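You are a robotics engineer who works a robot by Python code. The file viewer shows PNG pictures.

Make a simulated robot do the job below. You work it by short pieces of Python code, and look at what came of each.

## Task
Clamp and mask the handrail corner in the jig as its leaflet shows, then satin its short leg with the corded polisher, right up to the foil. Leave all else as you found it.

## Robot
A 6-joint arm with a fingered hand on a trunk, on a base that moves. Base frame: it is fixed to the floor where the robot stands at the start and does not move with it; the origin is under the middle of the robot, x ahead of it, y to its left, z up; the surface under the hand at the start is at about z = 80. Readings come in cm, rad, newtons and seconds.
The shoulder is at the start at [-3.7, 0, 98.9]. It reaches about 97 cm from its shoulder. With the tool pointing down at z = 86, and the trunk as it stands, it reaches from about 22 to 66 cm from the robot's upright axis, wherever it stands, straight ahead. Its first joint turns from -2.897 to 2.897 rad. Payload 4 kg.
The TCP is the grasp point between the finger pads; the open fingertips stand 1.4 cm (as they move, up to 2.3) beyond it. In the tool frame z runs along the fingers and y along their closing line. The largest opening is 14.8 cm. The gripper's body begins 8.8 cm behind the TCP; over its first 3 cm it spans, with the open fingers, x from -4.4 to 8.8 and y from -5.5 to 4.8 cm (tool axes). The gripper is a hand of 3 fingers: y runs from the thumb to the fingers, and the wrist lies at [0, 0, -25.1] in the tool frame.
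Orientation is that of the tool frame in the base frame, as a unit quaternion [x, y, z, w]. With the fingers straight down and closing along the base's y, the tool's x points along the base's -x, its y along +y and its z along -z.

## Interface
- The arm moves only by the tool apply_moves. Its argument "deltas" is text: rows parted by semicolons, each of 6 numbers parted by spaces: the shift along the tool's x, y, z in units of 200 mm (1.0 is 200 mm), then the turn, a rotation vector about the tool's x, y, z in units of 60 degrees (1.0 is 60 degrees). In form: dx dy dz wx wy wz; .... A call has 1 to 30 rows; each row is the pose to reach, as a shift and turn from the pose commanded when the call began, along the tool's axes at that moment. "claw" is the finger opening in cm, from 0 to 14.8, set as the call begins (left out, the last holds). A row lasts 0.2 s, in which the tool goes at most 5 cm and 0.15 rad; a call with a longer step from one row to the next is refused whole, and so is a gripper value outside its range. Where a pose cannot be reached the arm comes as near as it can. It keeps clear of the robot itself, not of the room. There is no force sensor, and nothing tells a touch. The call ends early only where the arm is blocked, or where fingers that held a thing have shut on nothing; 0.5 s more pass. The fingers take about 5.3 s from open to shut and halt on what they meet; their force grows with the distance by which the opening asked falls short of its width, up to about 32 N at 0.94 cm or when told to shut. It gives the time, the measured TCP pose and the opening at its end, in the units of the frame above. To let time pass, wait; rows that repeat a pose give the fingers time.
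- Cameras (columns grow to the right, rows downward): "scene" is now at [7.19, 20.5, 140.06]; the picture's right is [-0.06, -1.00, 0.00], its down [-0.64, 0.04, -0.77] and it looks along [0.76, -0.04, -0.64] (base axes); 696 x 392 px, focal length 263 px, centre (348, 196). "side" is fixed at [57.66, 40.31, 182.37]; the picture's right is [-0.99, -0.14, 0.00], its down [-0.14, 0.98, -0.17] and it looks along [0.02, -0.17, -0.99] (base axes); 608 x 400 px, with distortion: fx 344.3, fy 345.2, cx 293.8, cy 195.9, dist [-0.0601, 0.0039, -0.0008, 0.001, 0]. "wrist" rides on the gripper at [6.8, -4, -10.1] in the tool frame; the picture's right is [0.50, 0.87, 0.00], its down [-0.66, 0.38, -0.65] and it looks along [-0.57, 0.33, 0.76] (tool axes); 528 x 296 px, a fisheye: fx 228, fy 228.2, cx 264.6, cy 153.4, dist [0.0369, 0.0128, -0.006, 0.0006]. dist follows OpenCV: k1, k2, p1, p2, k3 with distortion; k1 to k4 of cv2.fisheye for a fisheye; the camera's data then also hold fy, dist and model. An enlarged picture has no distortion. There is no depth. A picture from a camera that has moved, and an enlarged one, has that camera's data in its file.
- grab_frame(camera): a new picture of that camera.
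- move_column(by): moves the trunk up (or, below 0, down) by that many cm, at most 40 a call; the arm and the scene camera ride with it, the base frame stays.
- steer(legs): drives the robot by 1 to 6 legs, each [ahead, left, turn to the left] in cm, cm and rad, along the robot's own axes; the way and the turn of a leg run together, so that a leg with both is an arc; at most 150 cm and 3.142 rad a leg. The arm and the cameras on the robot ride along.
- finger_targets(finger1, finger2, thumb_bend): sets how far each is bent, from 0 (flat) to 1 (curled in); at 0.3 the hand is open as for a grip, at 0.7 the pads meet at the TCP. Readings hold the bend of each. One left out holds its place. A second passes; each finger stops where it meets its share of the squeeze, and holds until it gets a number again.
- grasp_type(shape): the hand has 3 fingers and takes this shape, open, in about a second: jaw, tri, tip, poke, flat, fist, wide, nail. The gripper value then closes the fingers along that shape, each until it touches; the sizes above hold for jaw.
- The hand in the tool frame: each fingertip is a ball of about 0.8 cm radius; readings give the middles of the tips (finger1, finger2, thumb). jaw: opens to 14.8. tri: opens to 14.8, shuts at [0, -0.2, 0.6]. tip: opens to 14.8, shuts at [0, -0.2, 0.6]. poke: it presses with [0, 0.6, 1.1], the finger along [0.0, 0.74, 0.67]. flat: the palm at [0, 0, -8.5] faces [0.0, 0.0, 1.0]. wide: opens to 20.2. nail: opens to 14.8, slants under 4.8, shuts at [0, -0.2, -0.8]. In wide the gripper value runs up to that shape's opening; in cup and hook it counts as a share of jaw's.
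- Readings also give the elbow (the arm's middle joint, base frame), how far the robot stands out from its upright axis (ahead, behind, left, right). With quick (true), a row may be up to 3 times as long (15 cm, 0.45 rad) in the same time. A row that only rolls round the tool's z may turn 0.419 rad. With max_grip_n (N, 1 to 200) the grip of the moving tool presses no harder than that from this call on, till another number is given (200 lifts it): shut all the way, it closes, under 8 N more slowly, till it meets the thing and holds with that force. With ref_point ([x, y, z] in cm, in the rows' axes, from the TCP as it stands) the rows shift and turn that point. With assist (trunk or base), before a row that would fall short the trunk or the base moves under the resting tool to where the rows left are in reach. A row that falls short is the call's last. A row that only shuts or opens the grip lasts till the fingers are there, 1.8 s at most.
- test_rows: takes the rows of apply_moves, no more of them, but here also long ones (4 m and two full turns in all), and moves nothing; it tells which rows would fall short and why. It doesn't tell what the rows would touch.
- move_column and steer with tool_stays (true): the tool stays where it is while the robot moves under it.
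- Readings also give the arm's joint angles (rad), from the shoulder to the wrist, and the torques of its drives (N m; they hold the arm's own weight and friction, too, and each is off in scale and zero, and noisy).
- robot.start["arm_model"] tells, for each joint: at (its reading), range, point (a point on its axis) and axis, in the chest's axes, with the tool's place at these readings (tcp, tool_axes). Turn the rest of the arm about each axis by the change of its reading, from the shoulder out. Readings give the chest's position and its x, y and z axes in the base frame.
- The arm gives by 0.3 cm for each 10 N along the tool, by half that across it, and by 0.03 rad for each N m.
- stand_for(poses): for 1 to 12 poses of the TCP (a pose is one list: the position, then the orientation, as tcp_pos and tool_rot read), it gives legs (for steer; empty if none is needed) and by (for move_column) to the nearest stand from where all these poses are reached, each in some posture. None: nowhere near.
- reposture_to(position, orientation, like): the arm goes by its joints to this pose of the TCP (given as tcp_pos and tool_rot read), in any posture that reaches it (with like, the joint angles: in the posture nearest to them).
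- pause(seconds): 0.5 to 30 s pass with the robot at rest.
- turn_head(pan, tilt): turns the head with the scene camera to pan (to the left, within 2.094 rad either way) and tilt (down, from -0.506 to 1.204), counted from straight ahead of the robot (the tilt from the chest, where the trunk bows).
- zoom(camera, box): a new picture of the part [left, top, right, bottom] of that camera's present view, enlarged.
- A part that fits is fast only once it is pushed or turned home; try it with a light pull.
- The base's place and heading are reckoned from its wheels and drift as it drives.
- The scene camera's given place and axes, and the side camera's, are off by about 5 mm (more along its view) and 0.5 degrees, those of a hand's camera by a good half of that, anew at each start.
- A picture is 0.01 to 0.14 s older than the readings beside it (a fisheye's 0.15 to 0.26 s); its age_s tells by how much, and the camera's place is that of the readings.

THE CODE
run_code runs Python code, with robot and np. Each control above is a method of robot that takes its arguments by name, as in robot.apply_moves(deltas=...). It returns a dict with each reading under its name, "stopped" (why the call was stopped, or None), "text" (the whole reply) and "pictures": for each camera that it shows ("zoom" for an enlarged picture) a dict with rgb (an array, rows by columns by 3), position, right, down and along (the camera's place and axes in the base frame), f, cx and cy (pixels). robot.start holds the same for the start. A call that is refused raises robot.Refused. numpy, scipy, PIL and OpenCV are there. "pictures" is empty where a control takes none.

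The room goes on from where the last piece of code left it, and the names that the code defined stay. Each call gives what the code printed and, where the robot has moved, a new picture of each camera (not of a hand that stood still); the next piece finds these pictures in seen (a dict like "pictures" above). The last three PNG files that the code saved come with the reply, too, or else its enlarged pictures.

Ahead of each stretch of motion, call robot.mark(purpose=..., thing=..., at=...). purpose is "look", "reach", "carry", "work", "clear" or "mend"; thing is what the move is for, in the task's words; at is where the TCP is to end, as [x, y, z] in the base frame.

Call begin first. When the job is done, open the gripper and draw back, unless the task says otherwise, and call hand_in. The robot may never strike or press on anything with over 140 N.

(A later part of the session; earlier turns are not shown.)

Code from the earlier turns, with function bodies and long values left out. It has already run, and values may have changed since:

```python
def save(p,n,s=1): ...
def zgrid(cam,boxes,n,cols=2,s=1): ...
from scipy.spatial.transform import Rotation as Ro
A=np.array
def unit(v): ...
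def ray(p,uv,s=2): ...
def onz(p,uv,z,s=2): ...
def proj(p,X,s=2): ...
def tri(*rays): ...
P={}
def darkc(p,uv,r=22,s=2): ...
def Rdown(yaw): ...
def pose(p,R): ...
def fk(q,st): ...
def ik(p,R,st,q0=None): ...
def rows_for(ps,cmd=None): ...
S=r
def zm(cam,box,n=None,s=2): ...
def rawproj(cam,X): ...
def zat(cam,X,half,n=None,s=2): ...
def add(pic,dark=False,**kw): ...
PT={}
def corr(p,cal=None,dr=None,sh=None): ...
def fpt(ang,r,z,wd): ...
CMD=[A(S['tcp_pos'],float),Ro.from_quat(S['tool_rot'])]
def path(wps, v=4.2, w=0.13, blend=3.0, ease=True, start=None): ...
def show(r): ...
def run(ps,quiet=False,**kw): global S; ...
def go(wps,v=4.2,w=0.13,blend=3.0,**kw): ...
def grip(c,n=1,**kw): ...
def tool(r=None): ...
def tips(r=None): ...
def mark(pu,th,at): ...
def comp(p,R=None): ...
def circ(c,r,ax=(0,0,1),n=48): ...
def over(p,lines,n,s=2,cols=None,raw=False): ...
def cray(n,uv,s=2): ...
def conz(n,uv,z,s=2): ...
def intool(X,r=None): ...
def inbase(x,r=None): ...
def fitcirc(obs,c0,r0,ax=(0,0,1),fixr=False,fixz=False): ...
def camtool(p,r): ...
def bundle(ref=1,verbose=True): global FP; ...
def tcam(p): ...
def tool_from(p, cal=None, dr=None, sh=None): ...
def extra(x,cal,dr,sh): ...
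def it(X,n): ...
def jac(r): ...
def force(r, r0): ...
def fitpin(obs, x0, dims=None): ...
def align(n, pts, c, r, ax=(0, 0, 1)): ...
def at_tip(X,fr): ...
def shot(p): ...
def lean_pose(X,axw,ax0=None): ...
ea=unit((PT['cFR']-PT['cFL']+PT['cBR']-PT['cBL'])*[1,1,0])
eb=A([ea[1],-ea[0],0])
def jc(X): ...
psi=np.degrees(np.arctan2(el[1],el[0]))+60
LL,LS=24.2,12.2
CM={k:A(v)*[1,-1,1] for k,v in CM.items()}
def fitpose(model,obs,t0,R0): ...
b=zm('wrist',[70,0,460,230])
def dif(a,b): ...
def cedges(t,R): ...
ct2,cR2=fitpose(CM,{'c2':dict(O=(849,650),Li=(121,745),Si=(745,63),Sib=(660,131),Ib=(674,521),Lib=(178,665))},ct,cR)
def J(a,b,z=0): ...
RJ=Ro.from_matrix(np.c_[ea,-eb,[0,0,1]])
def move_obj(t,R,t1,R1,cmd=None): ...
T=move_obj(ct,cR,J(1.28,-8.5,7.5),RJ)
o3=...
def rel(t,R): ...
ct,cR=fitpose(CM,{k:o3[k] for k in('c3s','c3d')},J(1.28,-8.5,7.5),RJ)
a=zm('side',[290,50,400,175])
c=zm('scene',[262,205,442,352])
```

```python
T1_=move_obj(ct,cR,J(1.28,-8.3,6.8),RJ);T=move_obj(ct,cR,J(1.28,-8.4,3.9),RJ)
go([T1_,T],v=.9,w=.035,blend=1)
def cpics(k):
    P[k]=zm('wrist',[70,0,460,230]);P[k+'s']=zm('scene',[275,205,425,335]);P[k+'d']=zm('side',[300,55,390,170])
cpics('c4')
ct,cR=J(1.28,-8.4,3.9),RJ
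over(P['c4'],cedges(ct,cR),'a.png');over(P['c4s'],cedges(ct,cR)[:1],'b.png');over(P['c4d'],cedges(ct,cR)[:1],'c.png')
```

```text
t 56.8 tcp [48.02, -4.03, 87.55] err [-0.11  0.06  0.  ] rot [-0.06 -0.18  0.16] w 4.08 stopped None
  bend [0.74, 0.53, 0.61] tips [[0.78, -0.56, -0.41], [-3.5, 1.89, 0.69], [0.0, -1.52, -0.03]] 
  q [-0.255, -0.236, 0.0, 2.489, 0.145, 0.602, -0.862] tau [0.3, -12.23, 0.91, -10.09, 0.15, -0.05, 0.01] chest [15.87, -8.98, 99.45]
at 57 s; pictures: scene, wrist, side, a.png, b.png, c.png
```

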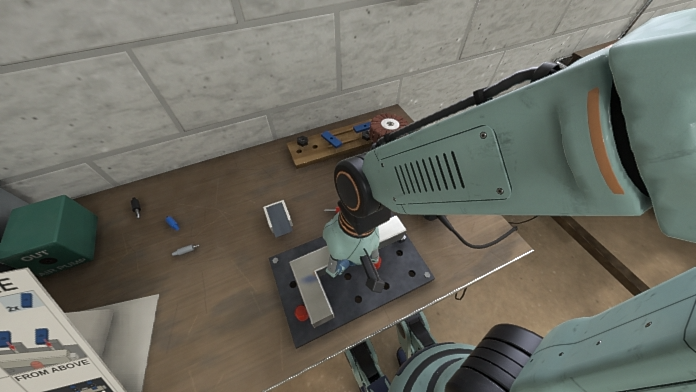

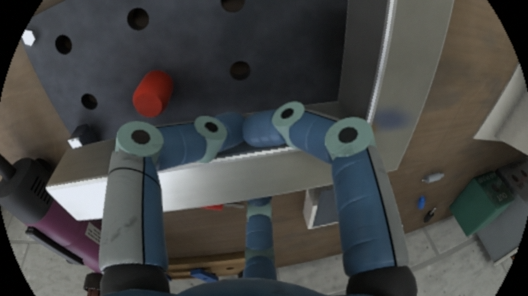

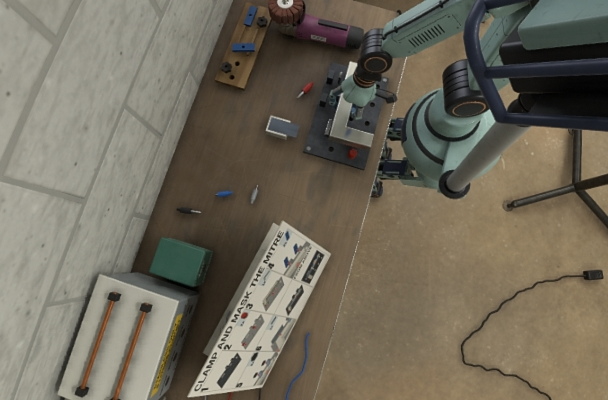

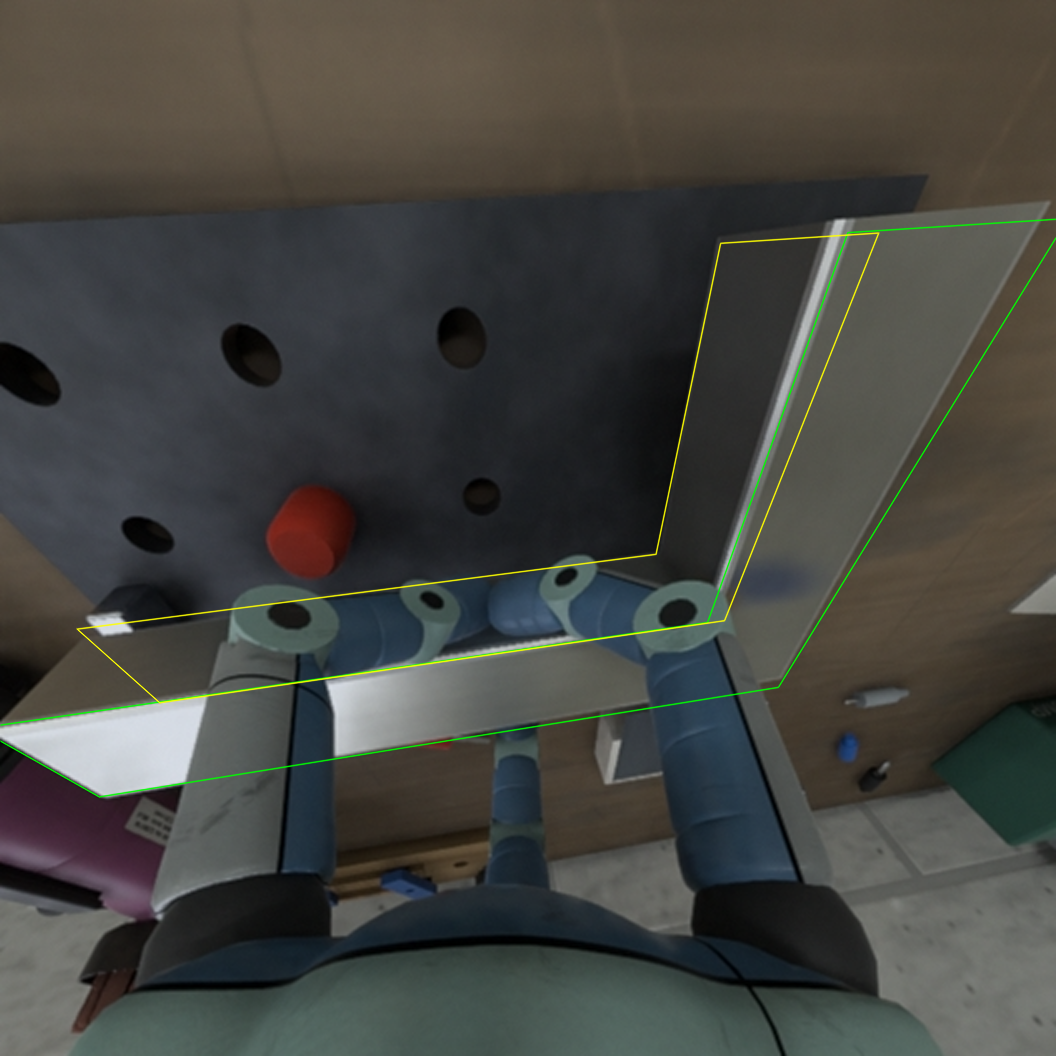

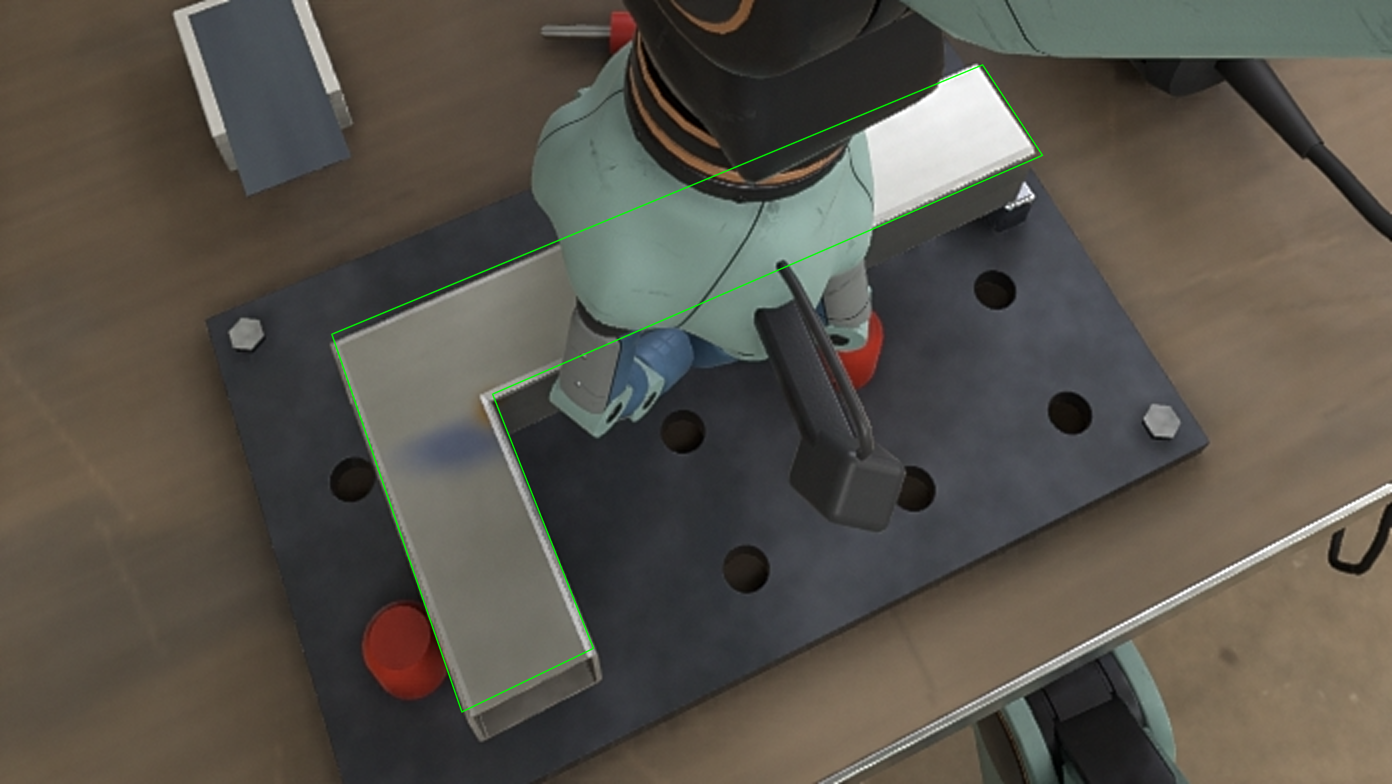

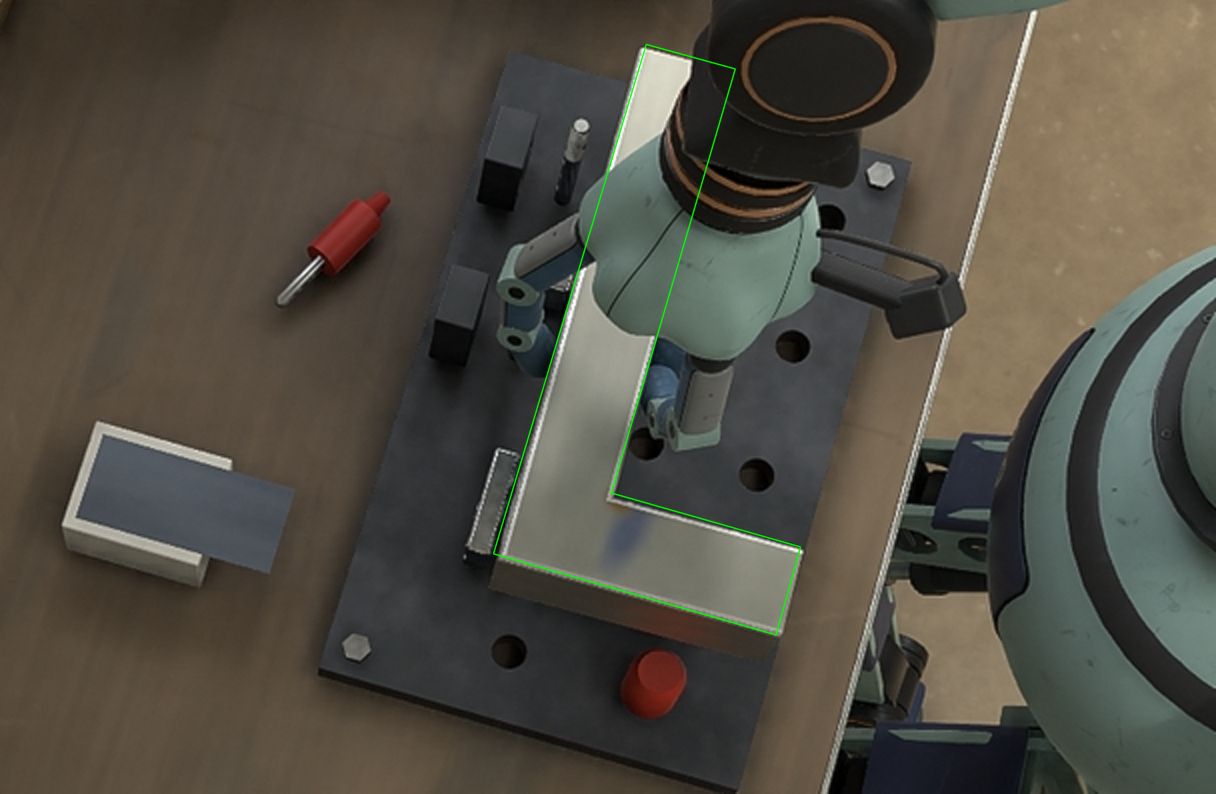

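```python
o4={'c4s':dict(O=(333,344),Lo=(978,65),Li=(1038,154),I=(486,399),Si=(594,652),So=(466,716),Sib=(600,680),Sob=(481,740)),'c4d':dict(O=(502,554),I=(609,499),Si=(802,551),So=(782,634),Lo=(642,48),Ob=(490,589))}
ct,cR=fitpose(CM,o4,ct,cR);rel(ct,cR)
print(conz('c4s',(746,569),81.04)-PT['h2l'],conz('c4s',(995,290),81.04)-PT['h1r'],conz('c4d',(509,651),81.04)-PT['hA'])
for k in('O','Lo','So'): print(k,jc(tri(cray('c4s',o4['c4s'][k]),cray('c4d',o4['c4d'][k]))[0]))
r0=S;C0=tuple(CMD);ct0,cR0=ct,cR
def cpose(a,b,z): return move_obj(ct0,cR0,J(a,b,z),RJ,C0)
go([cpose(1.3,-8.48,3.3),cpose(1.3,-8.47,1.6)],v=.4,w=.02,blend=.3);print(force(S,r0))
cpics('c5');ct,cR=J(1.3,-8.47,1.6),RJ
over(P['c5s'],cedges(ct,cR)[:1],'b.png');over(P['c5d'],cedges(ct,cR)[:1],'c.png')
```

```text
res [-1. -2. -0.  1. -1. -1.  3. -1. -0.  1.  1.  1. -0.  1.  0.  1. -4.  4.  2. -2.  0. -2. -2.  1.  1.  0. -1. -1.]
jig [ 1.14 -8.23  3.88] yaw,pitch,roll [ 0.73  0.06 -0.13] z [np.float64(3.94), np.float64(3.92), np.float64(3.97)]
[0.04 0.04 0.01] [ 0.03  0.02 -0.  ] [ 0.01 -0.02 -0.01]
O [ 1.26 -8.03  8.08]
Lo [25.4  -8.54  7.71]
So [1.35 3.99 8.04]
t 58.6 tcp [48.1, -4.19, 85.37] err [-0.12  0.03  0.1 ] rot [-0.24 -0.12 -0.11] w 4.05 stopped None
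  bend [0.74, 0.53, 0.61] tips [[0.84, -0.46, -0.3], [-3.5, 1.89, 0.69], [0.0, -1.52, -0.03]] 
  q [-0.25, -0.18, 0.0, 2.515, 0.157, 0.518, -0.869] tau [0.33, -12.18, 0.62, -8.69, -0.05, -0.01, 0.03] chest [15.86, -8.97, 99.45]
[-2.19 -0.72  0.11]
at 59 s; pictures: scene, wrist, side, b.png, c.png
```

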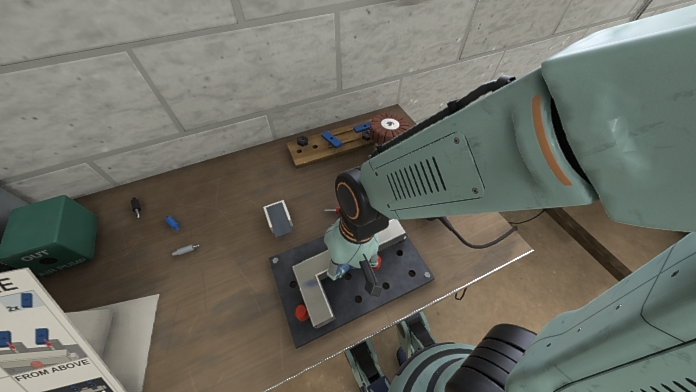

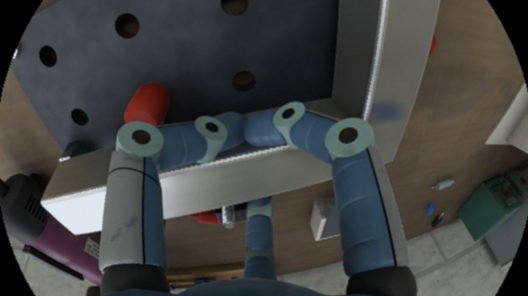

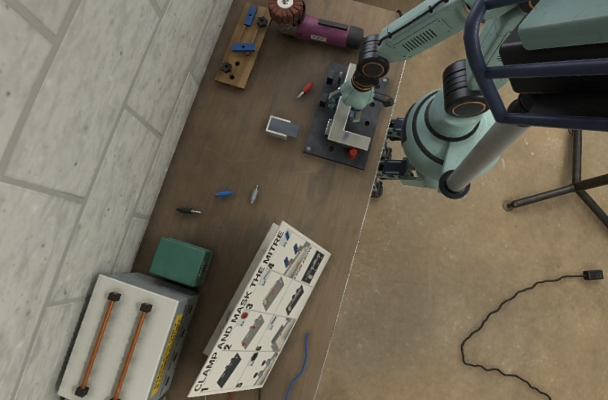

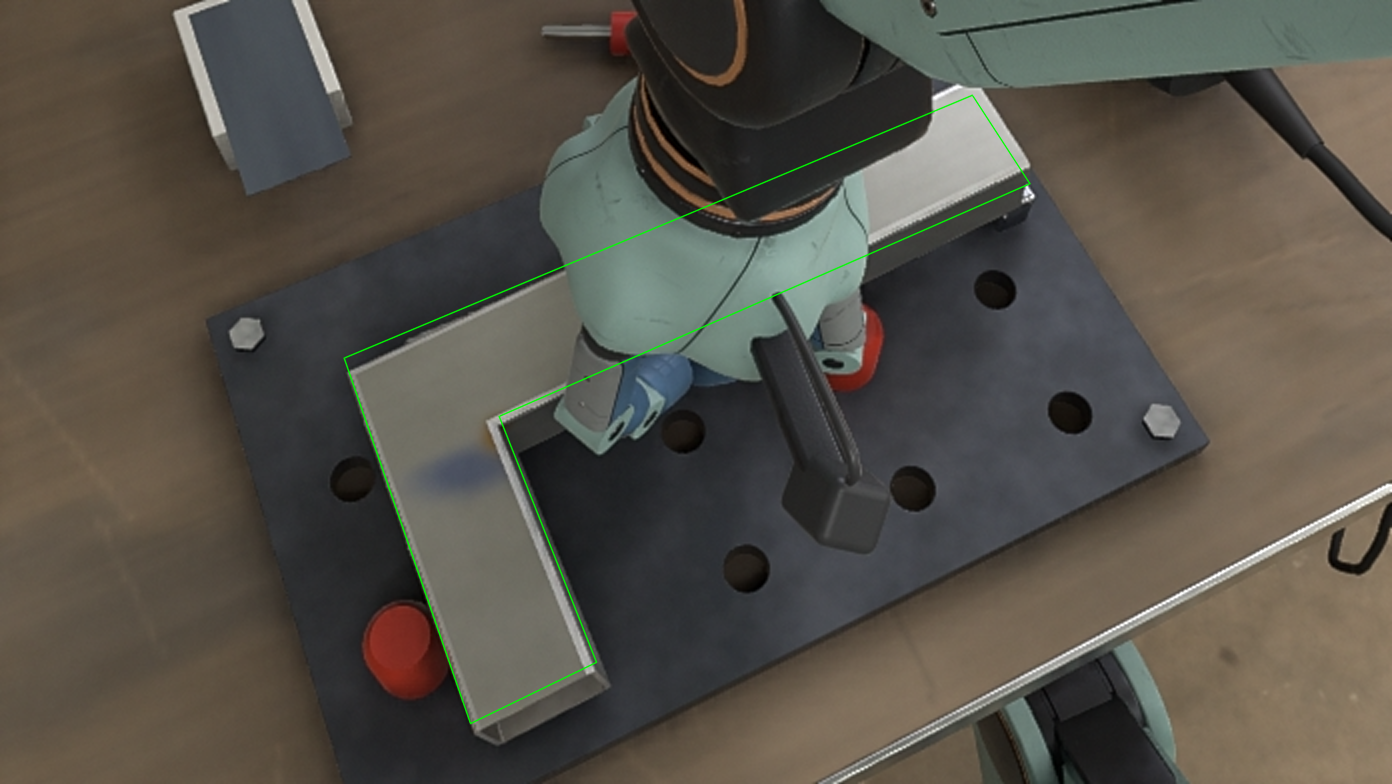

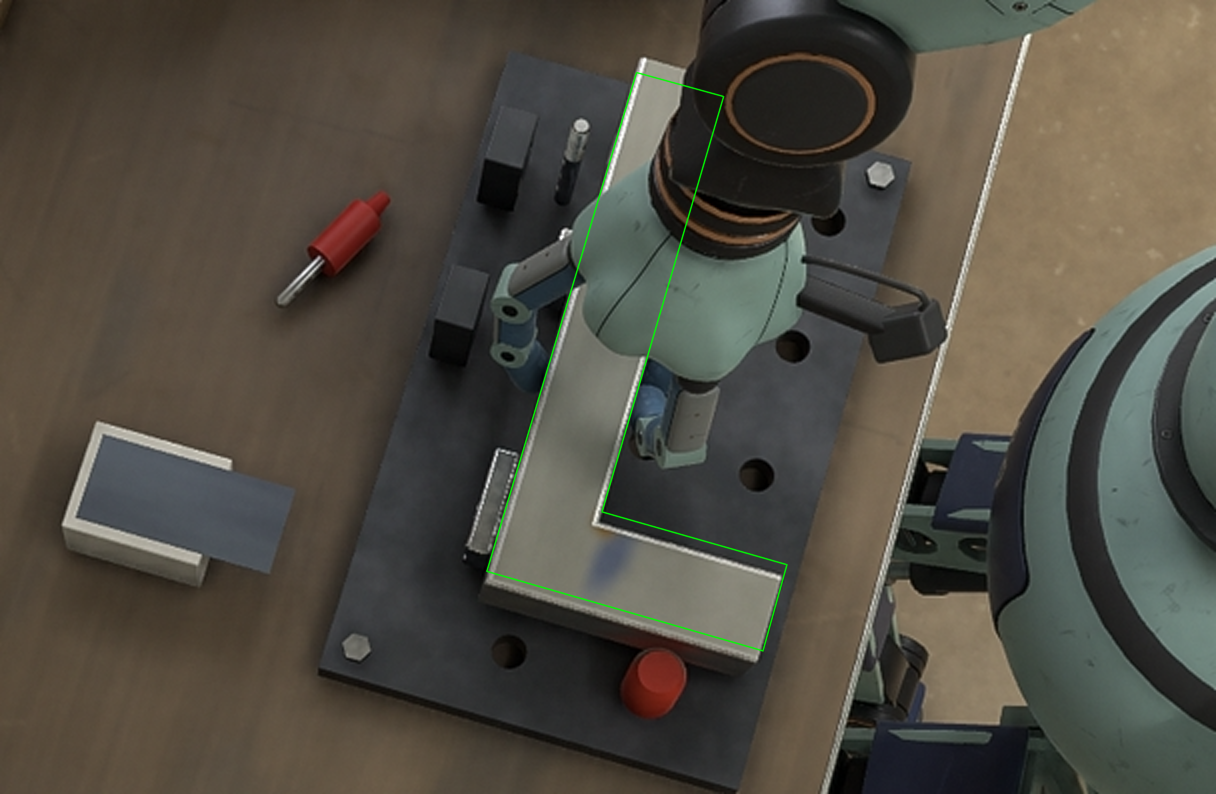

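```python
o5={'c5s':dict(O=(349,373),Li=(1030,167),I=(491,421),Si=(594,670),So=(474,733),Sib=(610,686),Sob=(499,745)),'c5d':dict(O=(486,581),I=(594,524),Si=(781,576),So=(758,659),Lo=(641,59),Ob=(479,599))}
ct,cR=fitpose(CM,o5,ct,cR);rel(ct,cR)
for k in('Lib','Lob','Sob','Ob'): print(k,jc(cR.apply(CM[k])+ct))
P['e1']=zat('scene',J(25.5,-5,2.2),2.5,'a.png',1.5);P['e2']=zat('wrist',J(23,-5,2.2),5,'b.png',2)
```

```text
res [-1. -1. -0. -2.  4.  3. -1.  1.  1. -1. -1.  1. -0. -0. -0.  0.  3. -3.  0. -1. -2.  1. -0.  0. -1.  2.]
jig [ 1.59 -8.56  0.64] yaw,pitch,roll [ 0.07 -6.05  1.24] z [np.float64(0.7), np.float64(3.25), np.float64(0.44)]
Lib [25.67 -4.65  3.16]
Lob [25.65 -8.53  3.25]
Sob [1.69 3.64 0.44]
Ob [ 1.65 -8.5   0.7 ]
at 59 s; pictures: a.png, b.png
```

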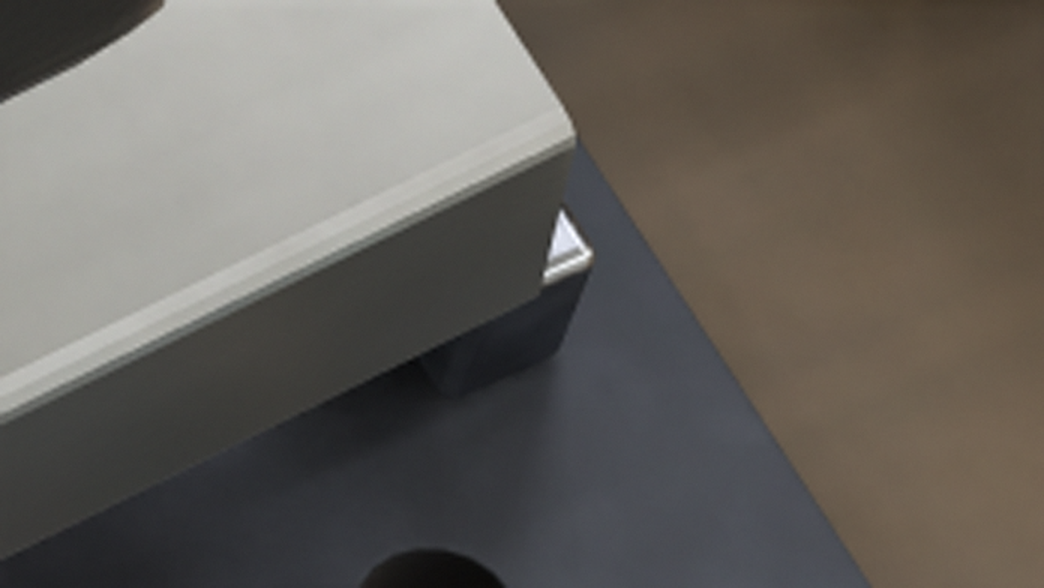

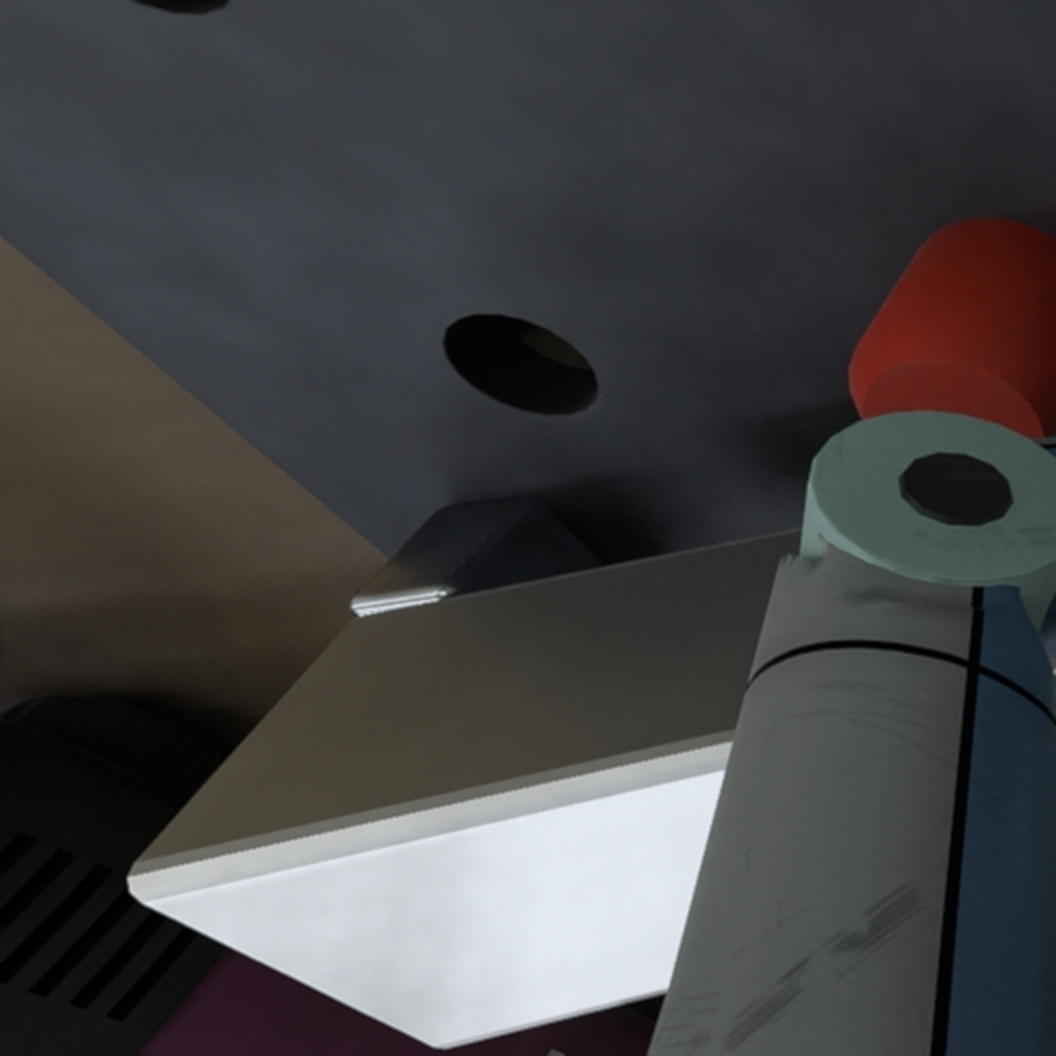

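```python
gp=A([10.3,-2,2.3]);gw=cR.apply(gp)+ct;print(jc(gw));C0=tuple(CMD)
def cp2(a,b,z,pitch,roll=0):
    D=Ro.from_rotvec(np.radians(pitch)*(-eb)+np.radians(roll)*ea);return (D.apply(C0[0]-gw)+J(a,b,z),D*C0[1])
z0=jc(gw)[2]
run([cp2(11.53,-6.42,z0+.05,0),cp2(11.52,-6.33,z0,1,-.4),cp2(11.52,-6.33,z0-.3,2,-.8),cp2(11.52,-6.36,z0-.6,3,-1),cp2(11.52,-6.38,z0-.9,3,-1)]);print(force(S,r0))
cpics('c6');ct,cR=J(1.3,-8.47,.7),RJ
over(P['c6s'],cedges(ct,cR)[:1],'b.png');over(P['c6d'],cedges(ct,cR)[:1],'c.png');zat('scene',J(25.5,-5,2.2),2.5,'a.png',1);
```

```text
[11.6  -6.52  3.97]
t 60.0 tcp [48.07, -4.0, 84.43] err [-0.02  0.13  0.02] rot [ 0.04 -0.16  0.24] w 4.05 stopped None
  bend [0.74, 0.53, 0.61] tips [[0.84, -0.46, -0.3], [-3.61, 1.82, 0.68], [0.0, -1.52, -0.03]] 
  q [-0.195, -0.152, 0.0, 2.527, 0.318, 0.503, -1.066] tau [0.73, -13.75, 0.46, -7.92, 0.39, 0.39, 0.0] chest [15.89, -8.98, 99.45]
[-6.3  -2.72  6.94]
at 60 s; pictures: scene, wrist, side, b.png, c.png, a.png
```

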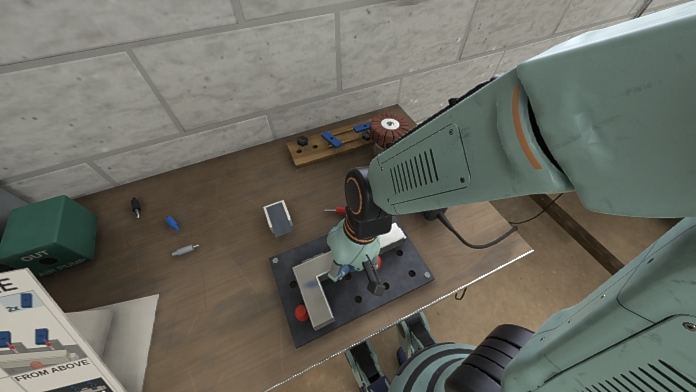

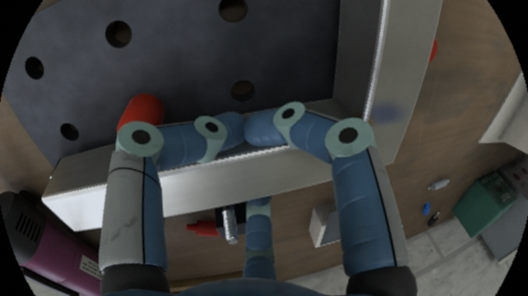

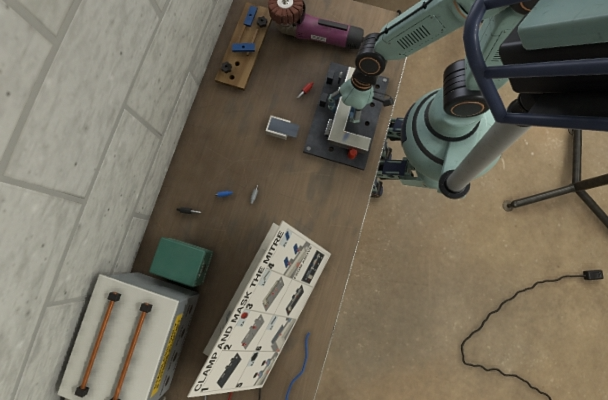

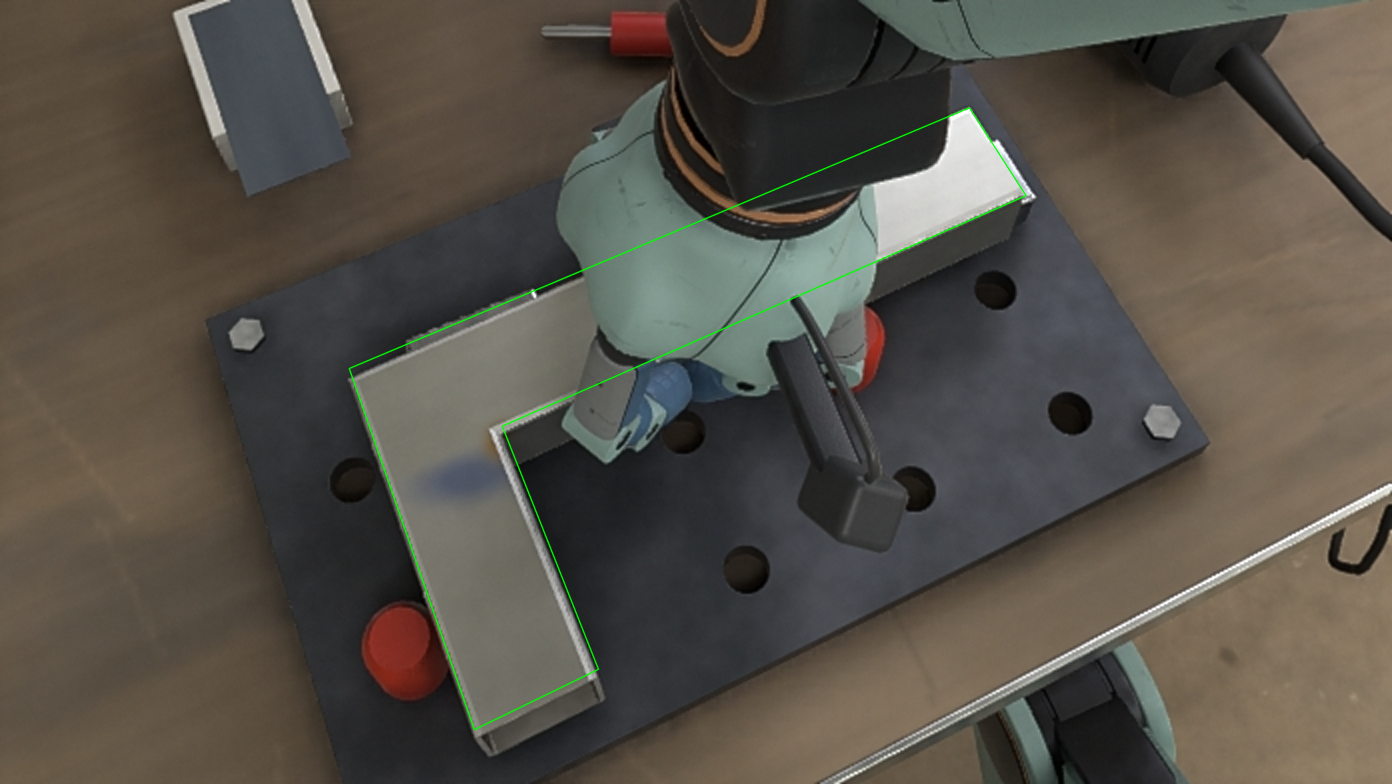

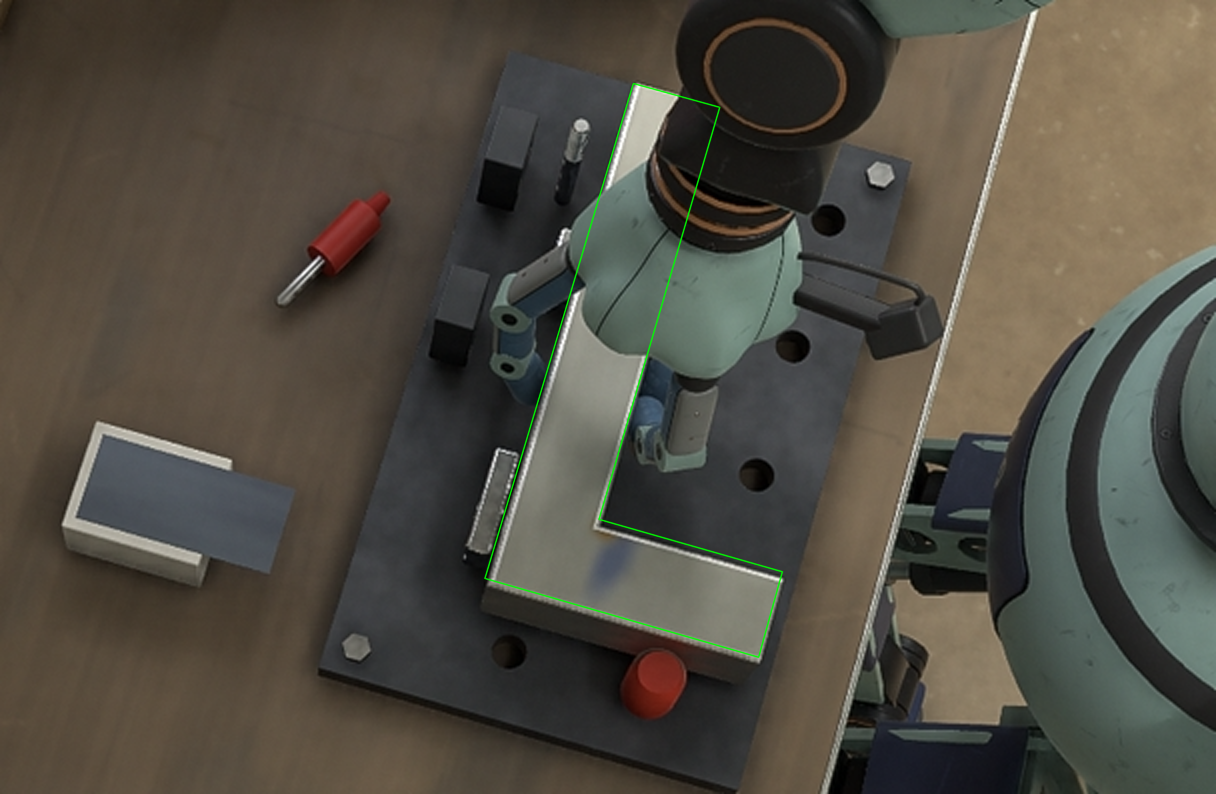

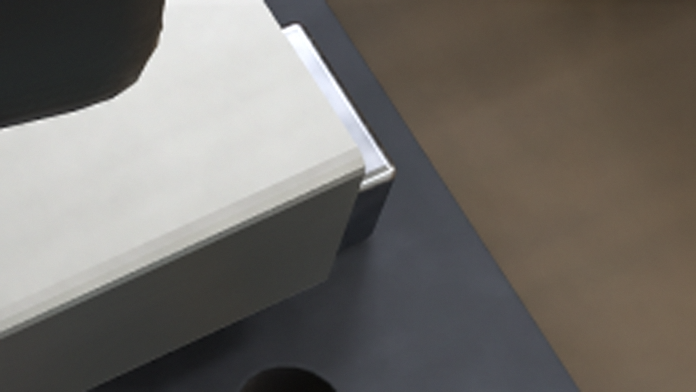

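```python
run([cp2(11.56,-6.42,z0-1.3,3.3,-1),cp2(11.58,-6.45,z0-1.65,3.5,-1),cp2(11.58,-6.45,z0-1.85,3.5,-1)]);print(force(S,r0))
mark('clear','handrail corner',CMD[0]+[0,0,7])
p0,R0=CMD
run([(p0-eb*k*.1+[0,0,.03*k],R0) for k in range(1,6)],claw=6.6)
print([jc(t) for t in tips()])
cpics('c7');ct,cR=J(1.3,-8.47,0),RJ
over(P['c7s'],cedges(ct,cR)[:1],'b.png');over(P['c7d'],cedges(ct,cR)[:1],'c.png')
```

```text
t 60.8 tcp [48.06, -4.13, 83.89] err [-0.09  0.07  0.42] rot [ 0.25 -0.19 -0.15] w 4.11 stopped None
  bend [0.74, 0.53, 0.61] tips [[0.84, -0.46, -0.3], [-3.61, 1.82, 0.68], [0.0, -1.52, -0.03]] 
  q [-0.182, -0.131, 0.0, 2.532, 0.361, 0.483, -1.117] tau [0.05, -10.4, 0.57, -5.66, 0.08, 0.03, 0.05] chest [15.83, -8.98, 99.46]
[-4.94 -0.22 -5.19]
t 62.3 tcp [48.55, -4.06, 83.5] err [-0.09  0.22 -0.12] rot [ 0.3  -0.09 -0.18] w 6.64 stopped None
  bend [0.52, 0.52, 0.52] tips [[3.63, 2.01, 0.55], [-3.59, 2.06, 0.68], [-0.01, -4.11, 0.57]] 
  q [-0.182, -0.115, 0.0, 2.522, 0.365, 0.48, -1.121] tau [0.34, -11.54, 0.62, -6.25, 0.09, 0.13, -0.03] chest [15.85, -8.99, 99.45]
[array([ 7.24, -3.46,  2.62]), array([11.18, -9.47,  1.91]), array([14.18, -3.06,  1.06])]
at 62 s; pictures: scene, wrist, side, b.png, c.png
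```

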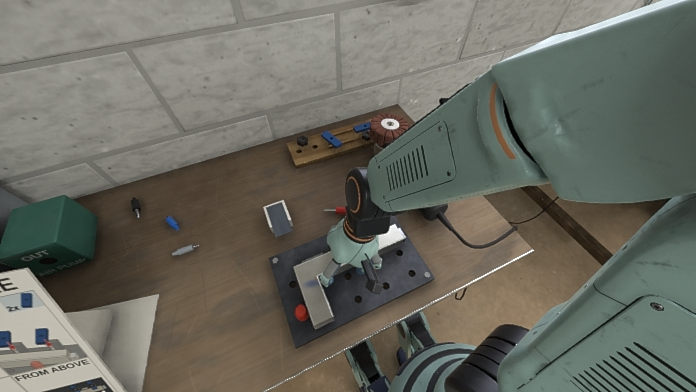

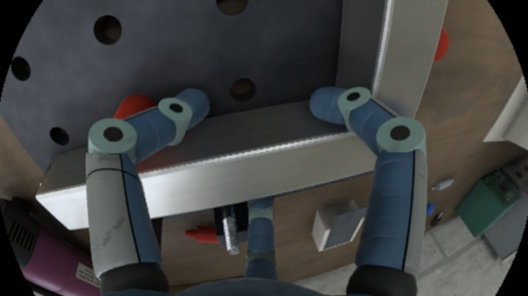

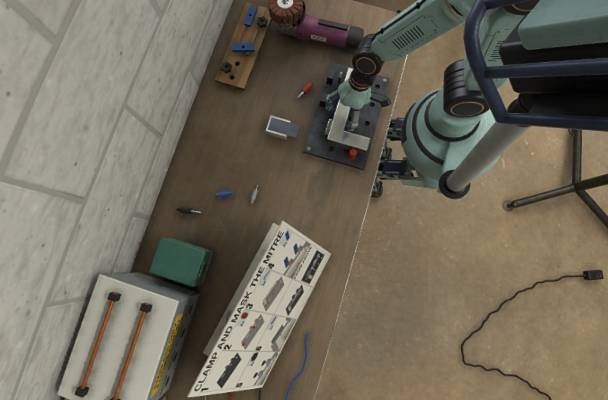

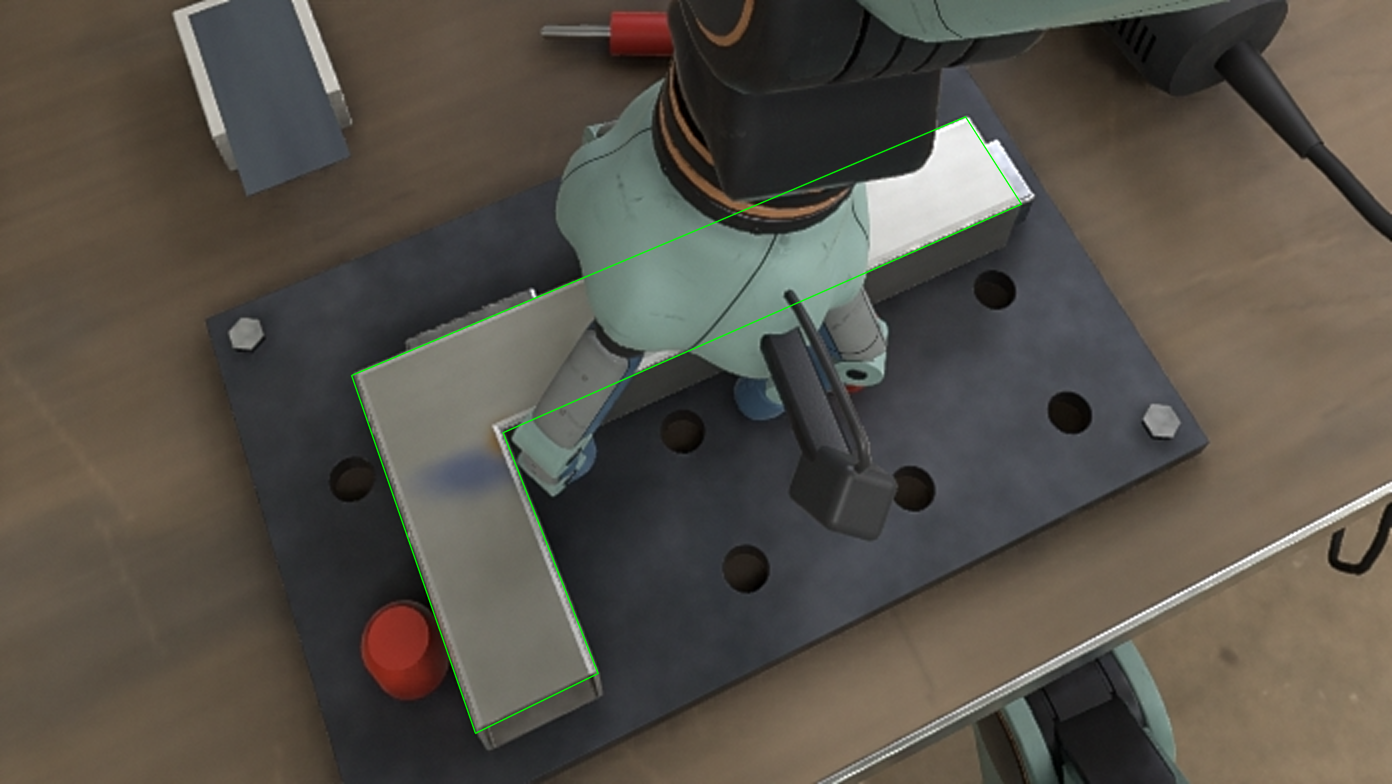

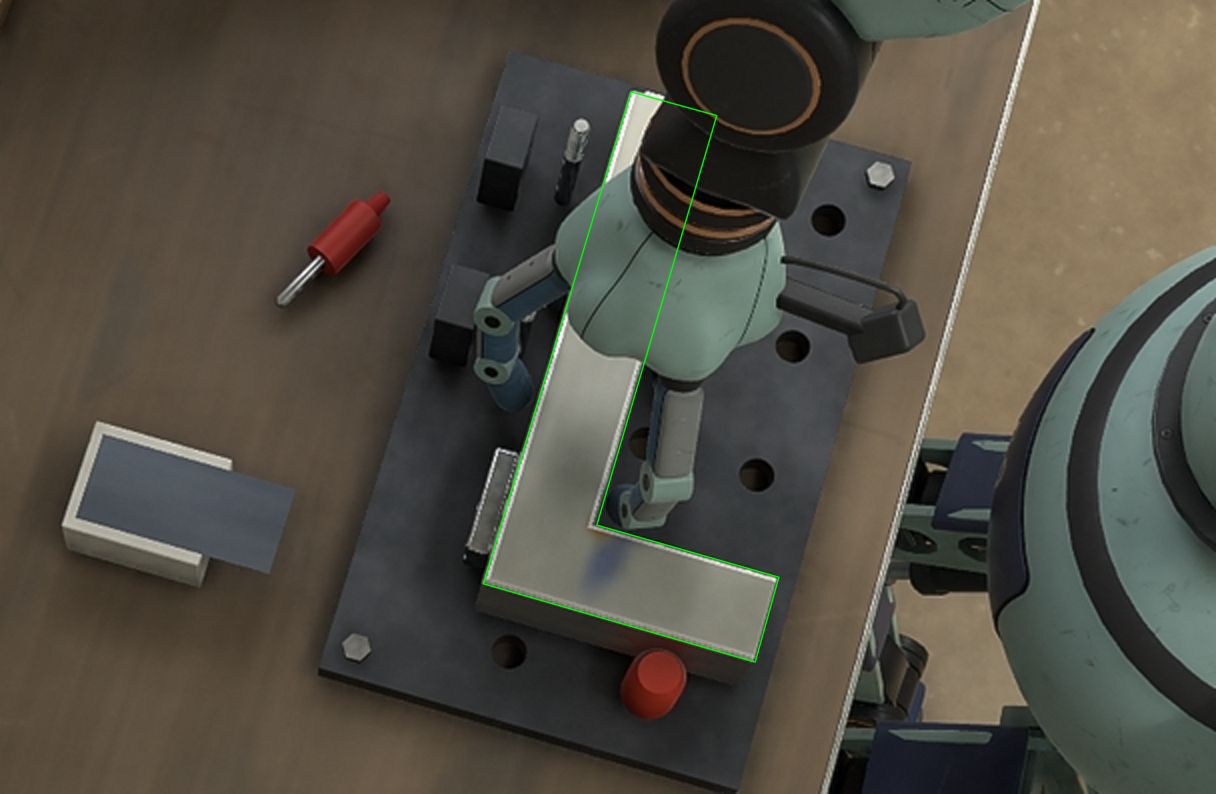

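```python
c,r_,e=fitcirc([('pol_side',[(169,72),(257,145),(345,72),(200,20),(315,20),(200,127),(315,127)]),('pol_sc3',[(1084,240),(1170,189),(1277,255),(1190,307),(1110,283),(1245,210)])],(70,-33,96),2.2);print('hub',c,r_,e);hub=c
pp={'pad_FL':((614,309),(700,370)),'pad_FR':((629,264),(733,357)),'pad_RL':((938,385),(838,526)),'pad_RR':((951,334),(872,513)),'boot':((1101,497),(912,688)),'lab_FT':((539,441),(620,412)),'lab_FB':((538,486),(613,441)),'lab_RT':((707,479),(686,493)),'lab_RB':((702,523),(677,521))}
PP={}
for k,(a,b) in pp.items():
    PP[k],e=tri(cray('pol_side',a),cray('pol_sc2',b));print(k,PP[k],e)
P['pol_side2']=zm('side',[255,0,375,70])
L=[circ(hub-[0,0,.3],5.0),circ(hub-[0,0,5],5.0)]
over(P['pol_side'],L,'a.png');over(P['pol_sc2'],L,'b.png')
P['pol_w']=zm('wrist',[0,170,110,296],'c.png')
```

```text
hub [ 71.35 -33.98  91.88] 2.3073057453778834 0.11353922721130605
pad_FL [ 60.87 -31.45  87.39] [0.06, 0.06]
pad_FR [ 60.63 -32.96  87.43] [0.0, 0.0]
pad_RL [ 51.53 -29.98  88.05] [0.04, 0.04]
pad_RR [ 51.34 -31.65  87.92] [0.01, 0.01]
boot [ 46.1  -30.21  83.66] [0.01, 0.01]
lab_FT [ 62.57 -29.07  84.61] [0.01, 0.01]
lab_FB [ 62.49 -28.89  82.84] [0.03, 0.03]
lab_RT [ 57.58 -28.44  84.77] [0.0, 0.0]
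lab_RB [ 57.55 -28.28  82.99] [0.04, 0.04]
at 62 s; pictures: a.png, b.png, c.png
```

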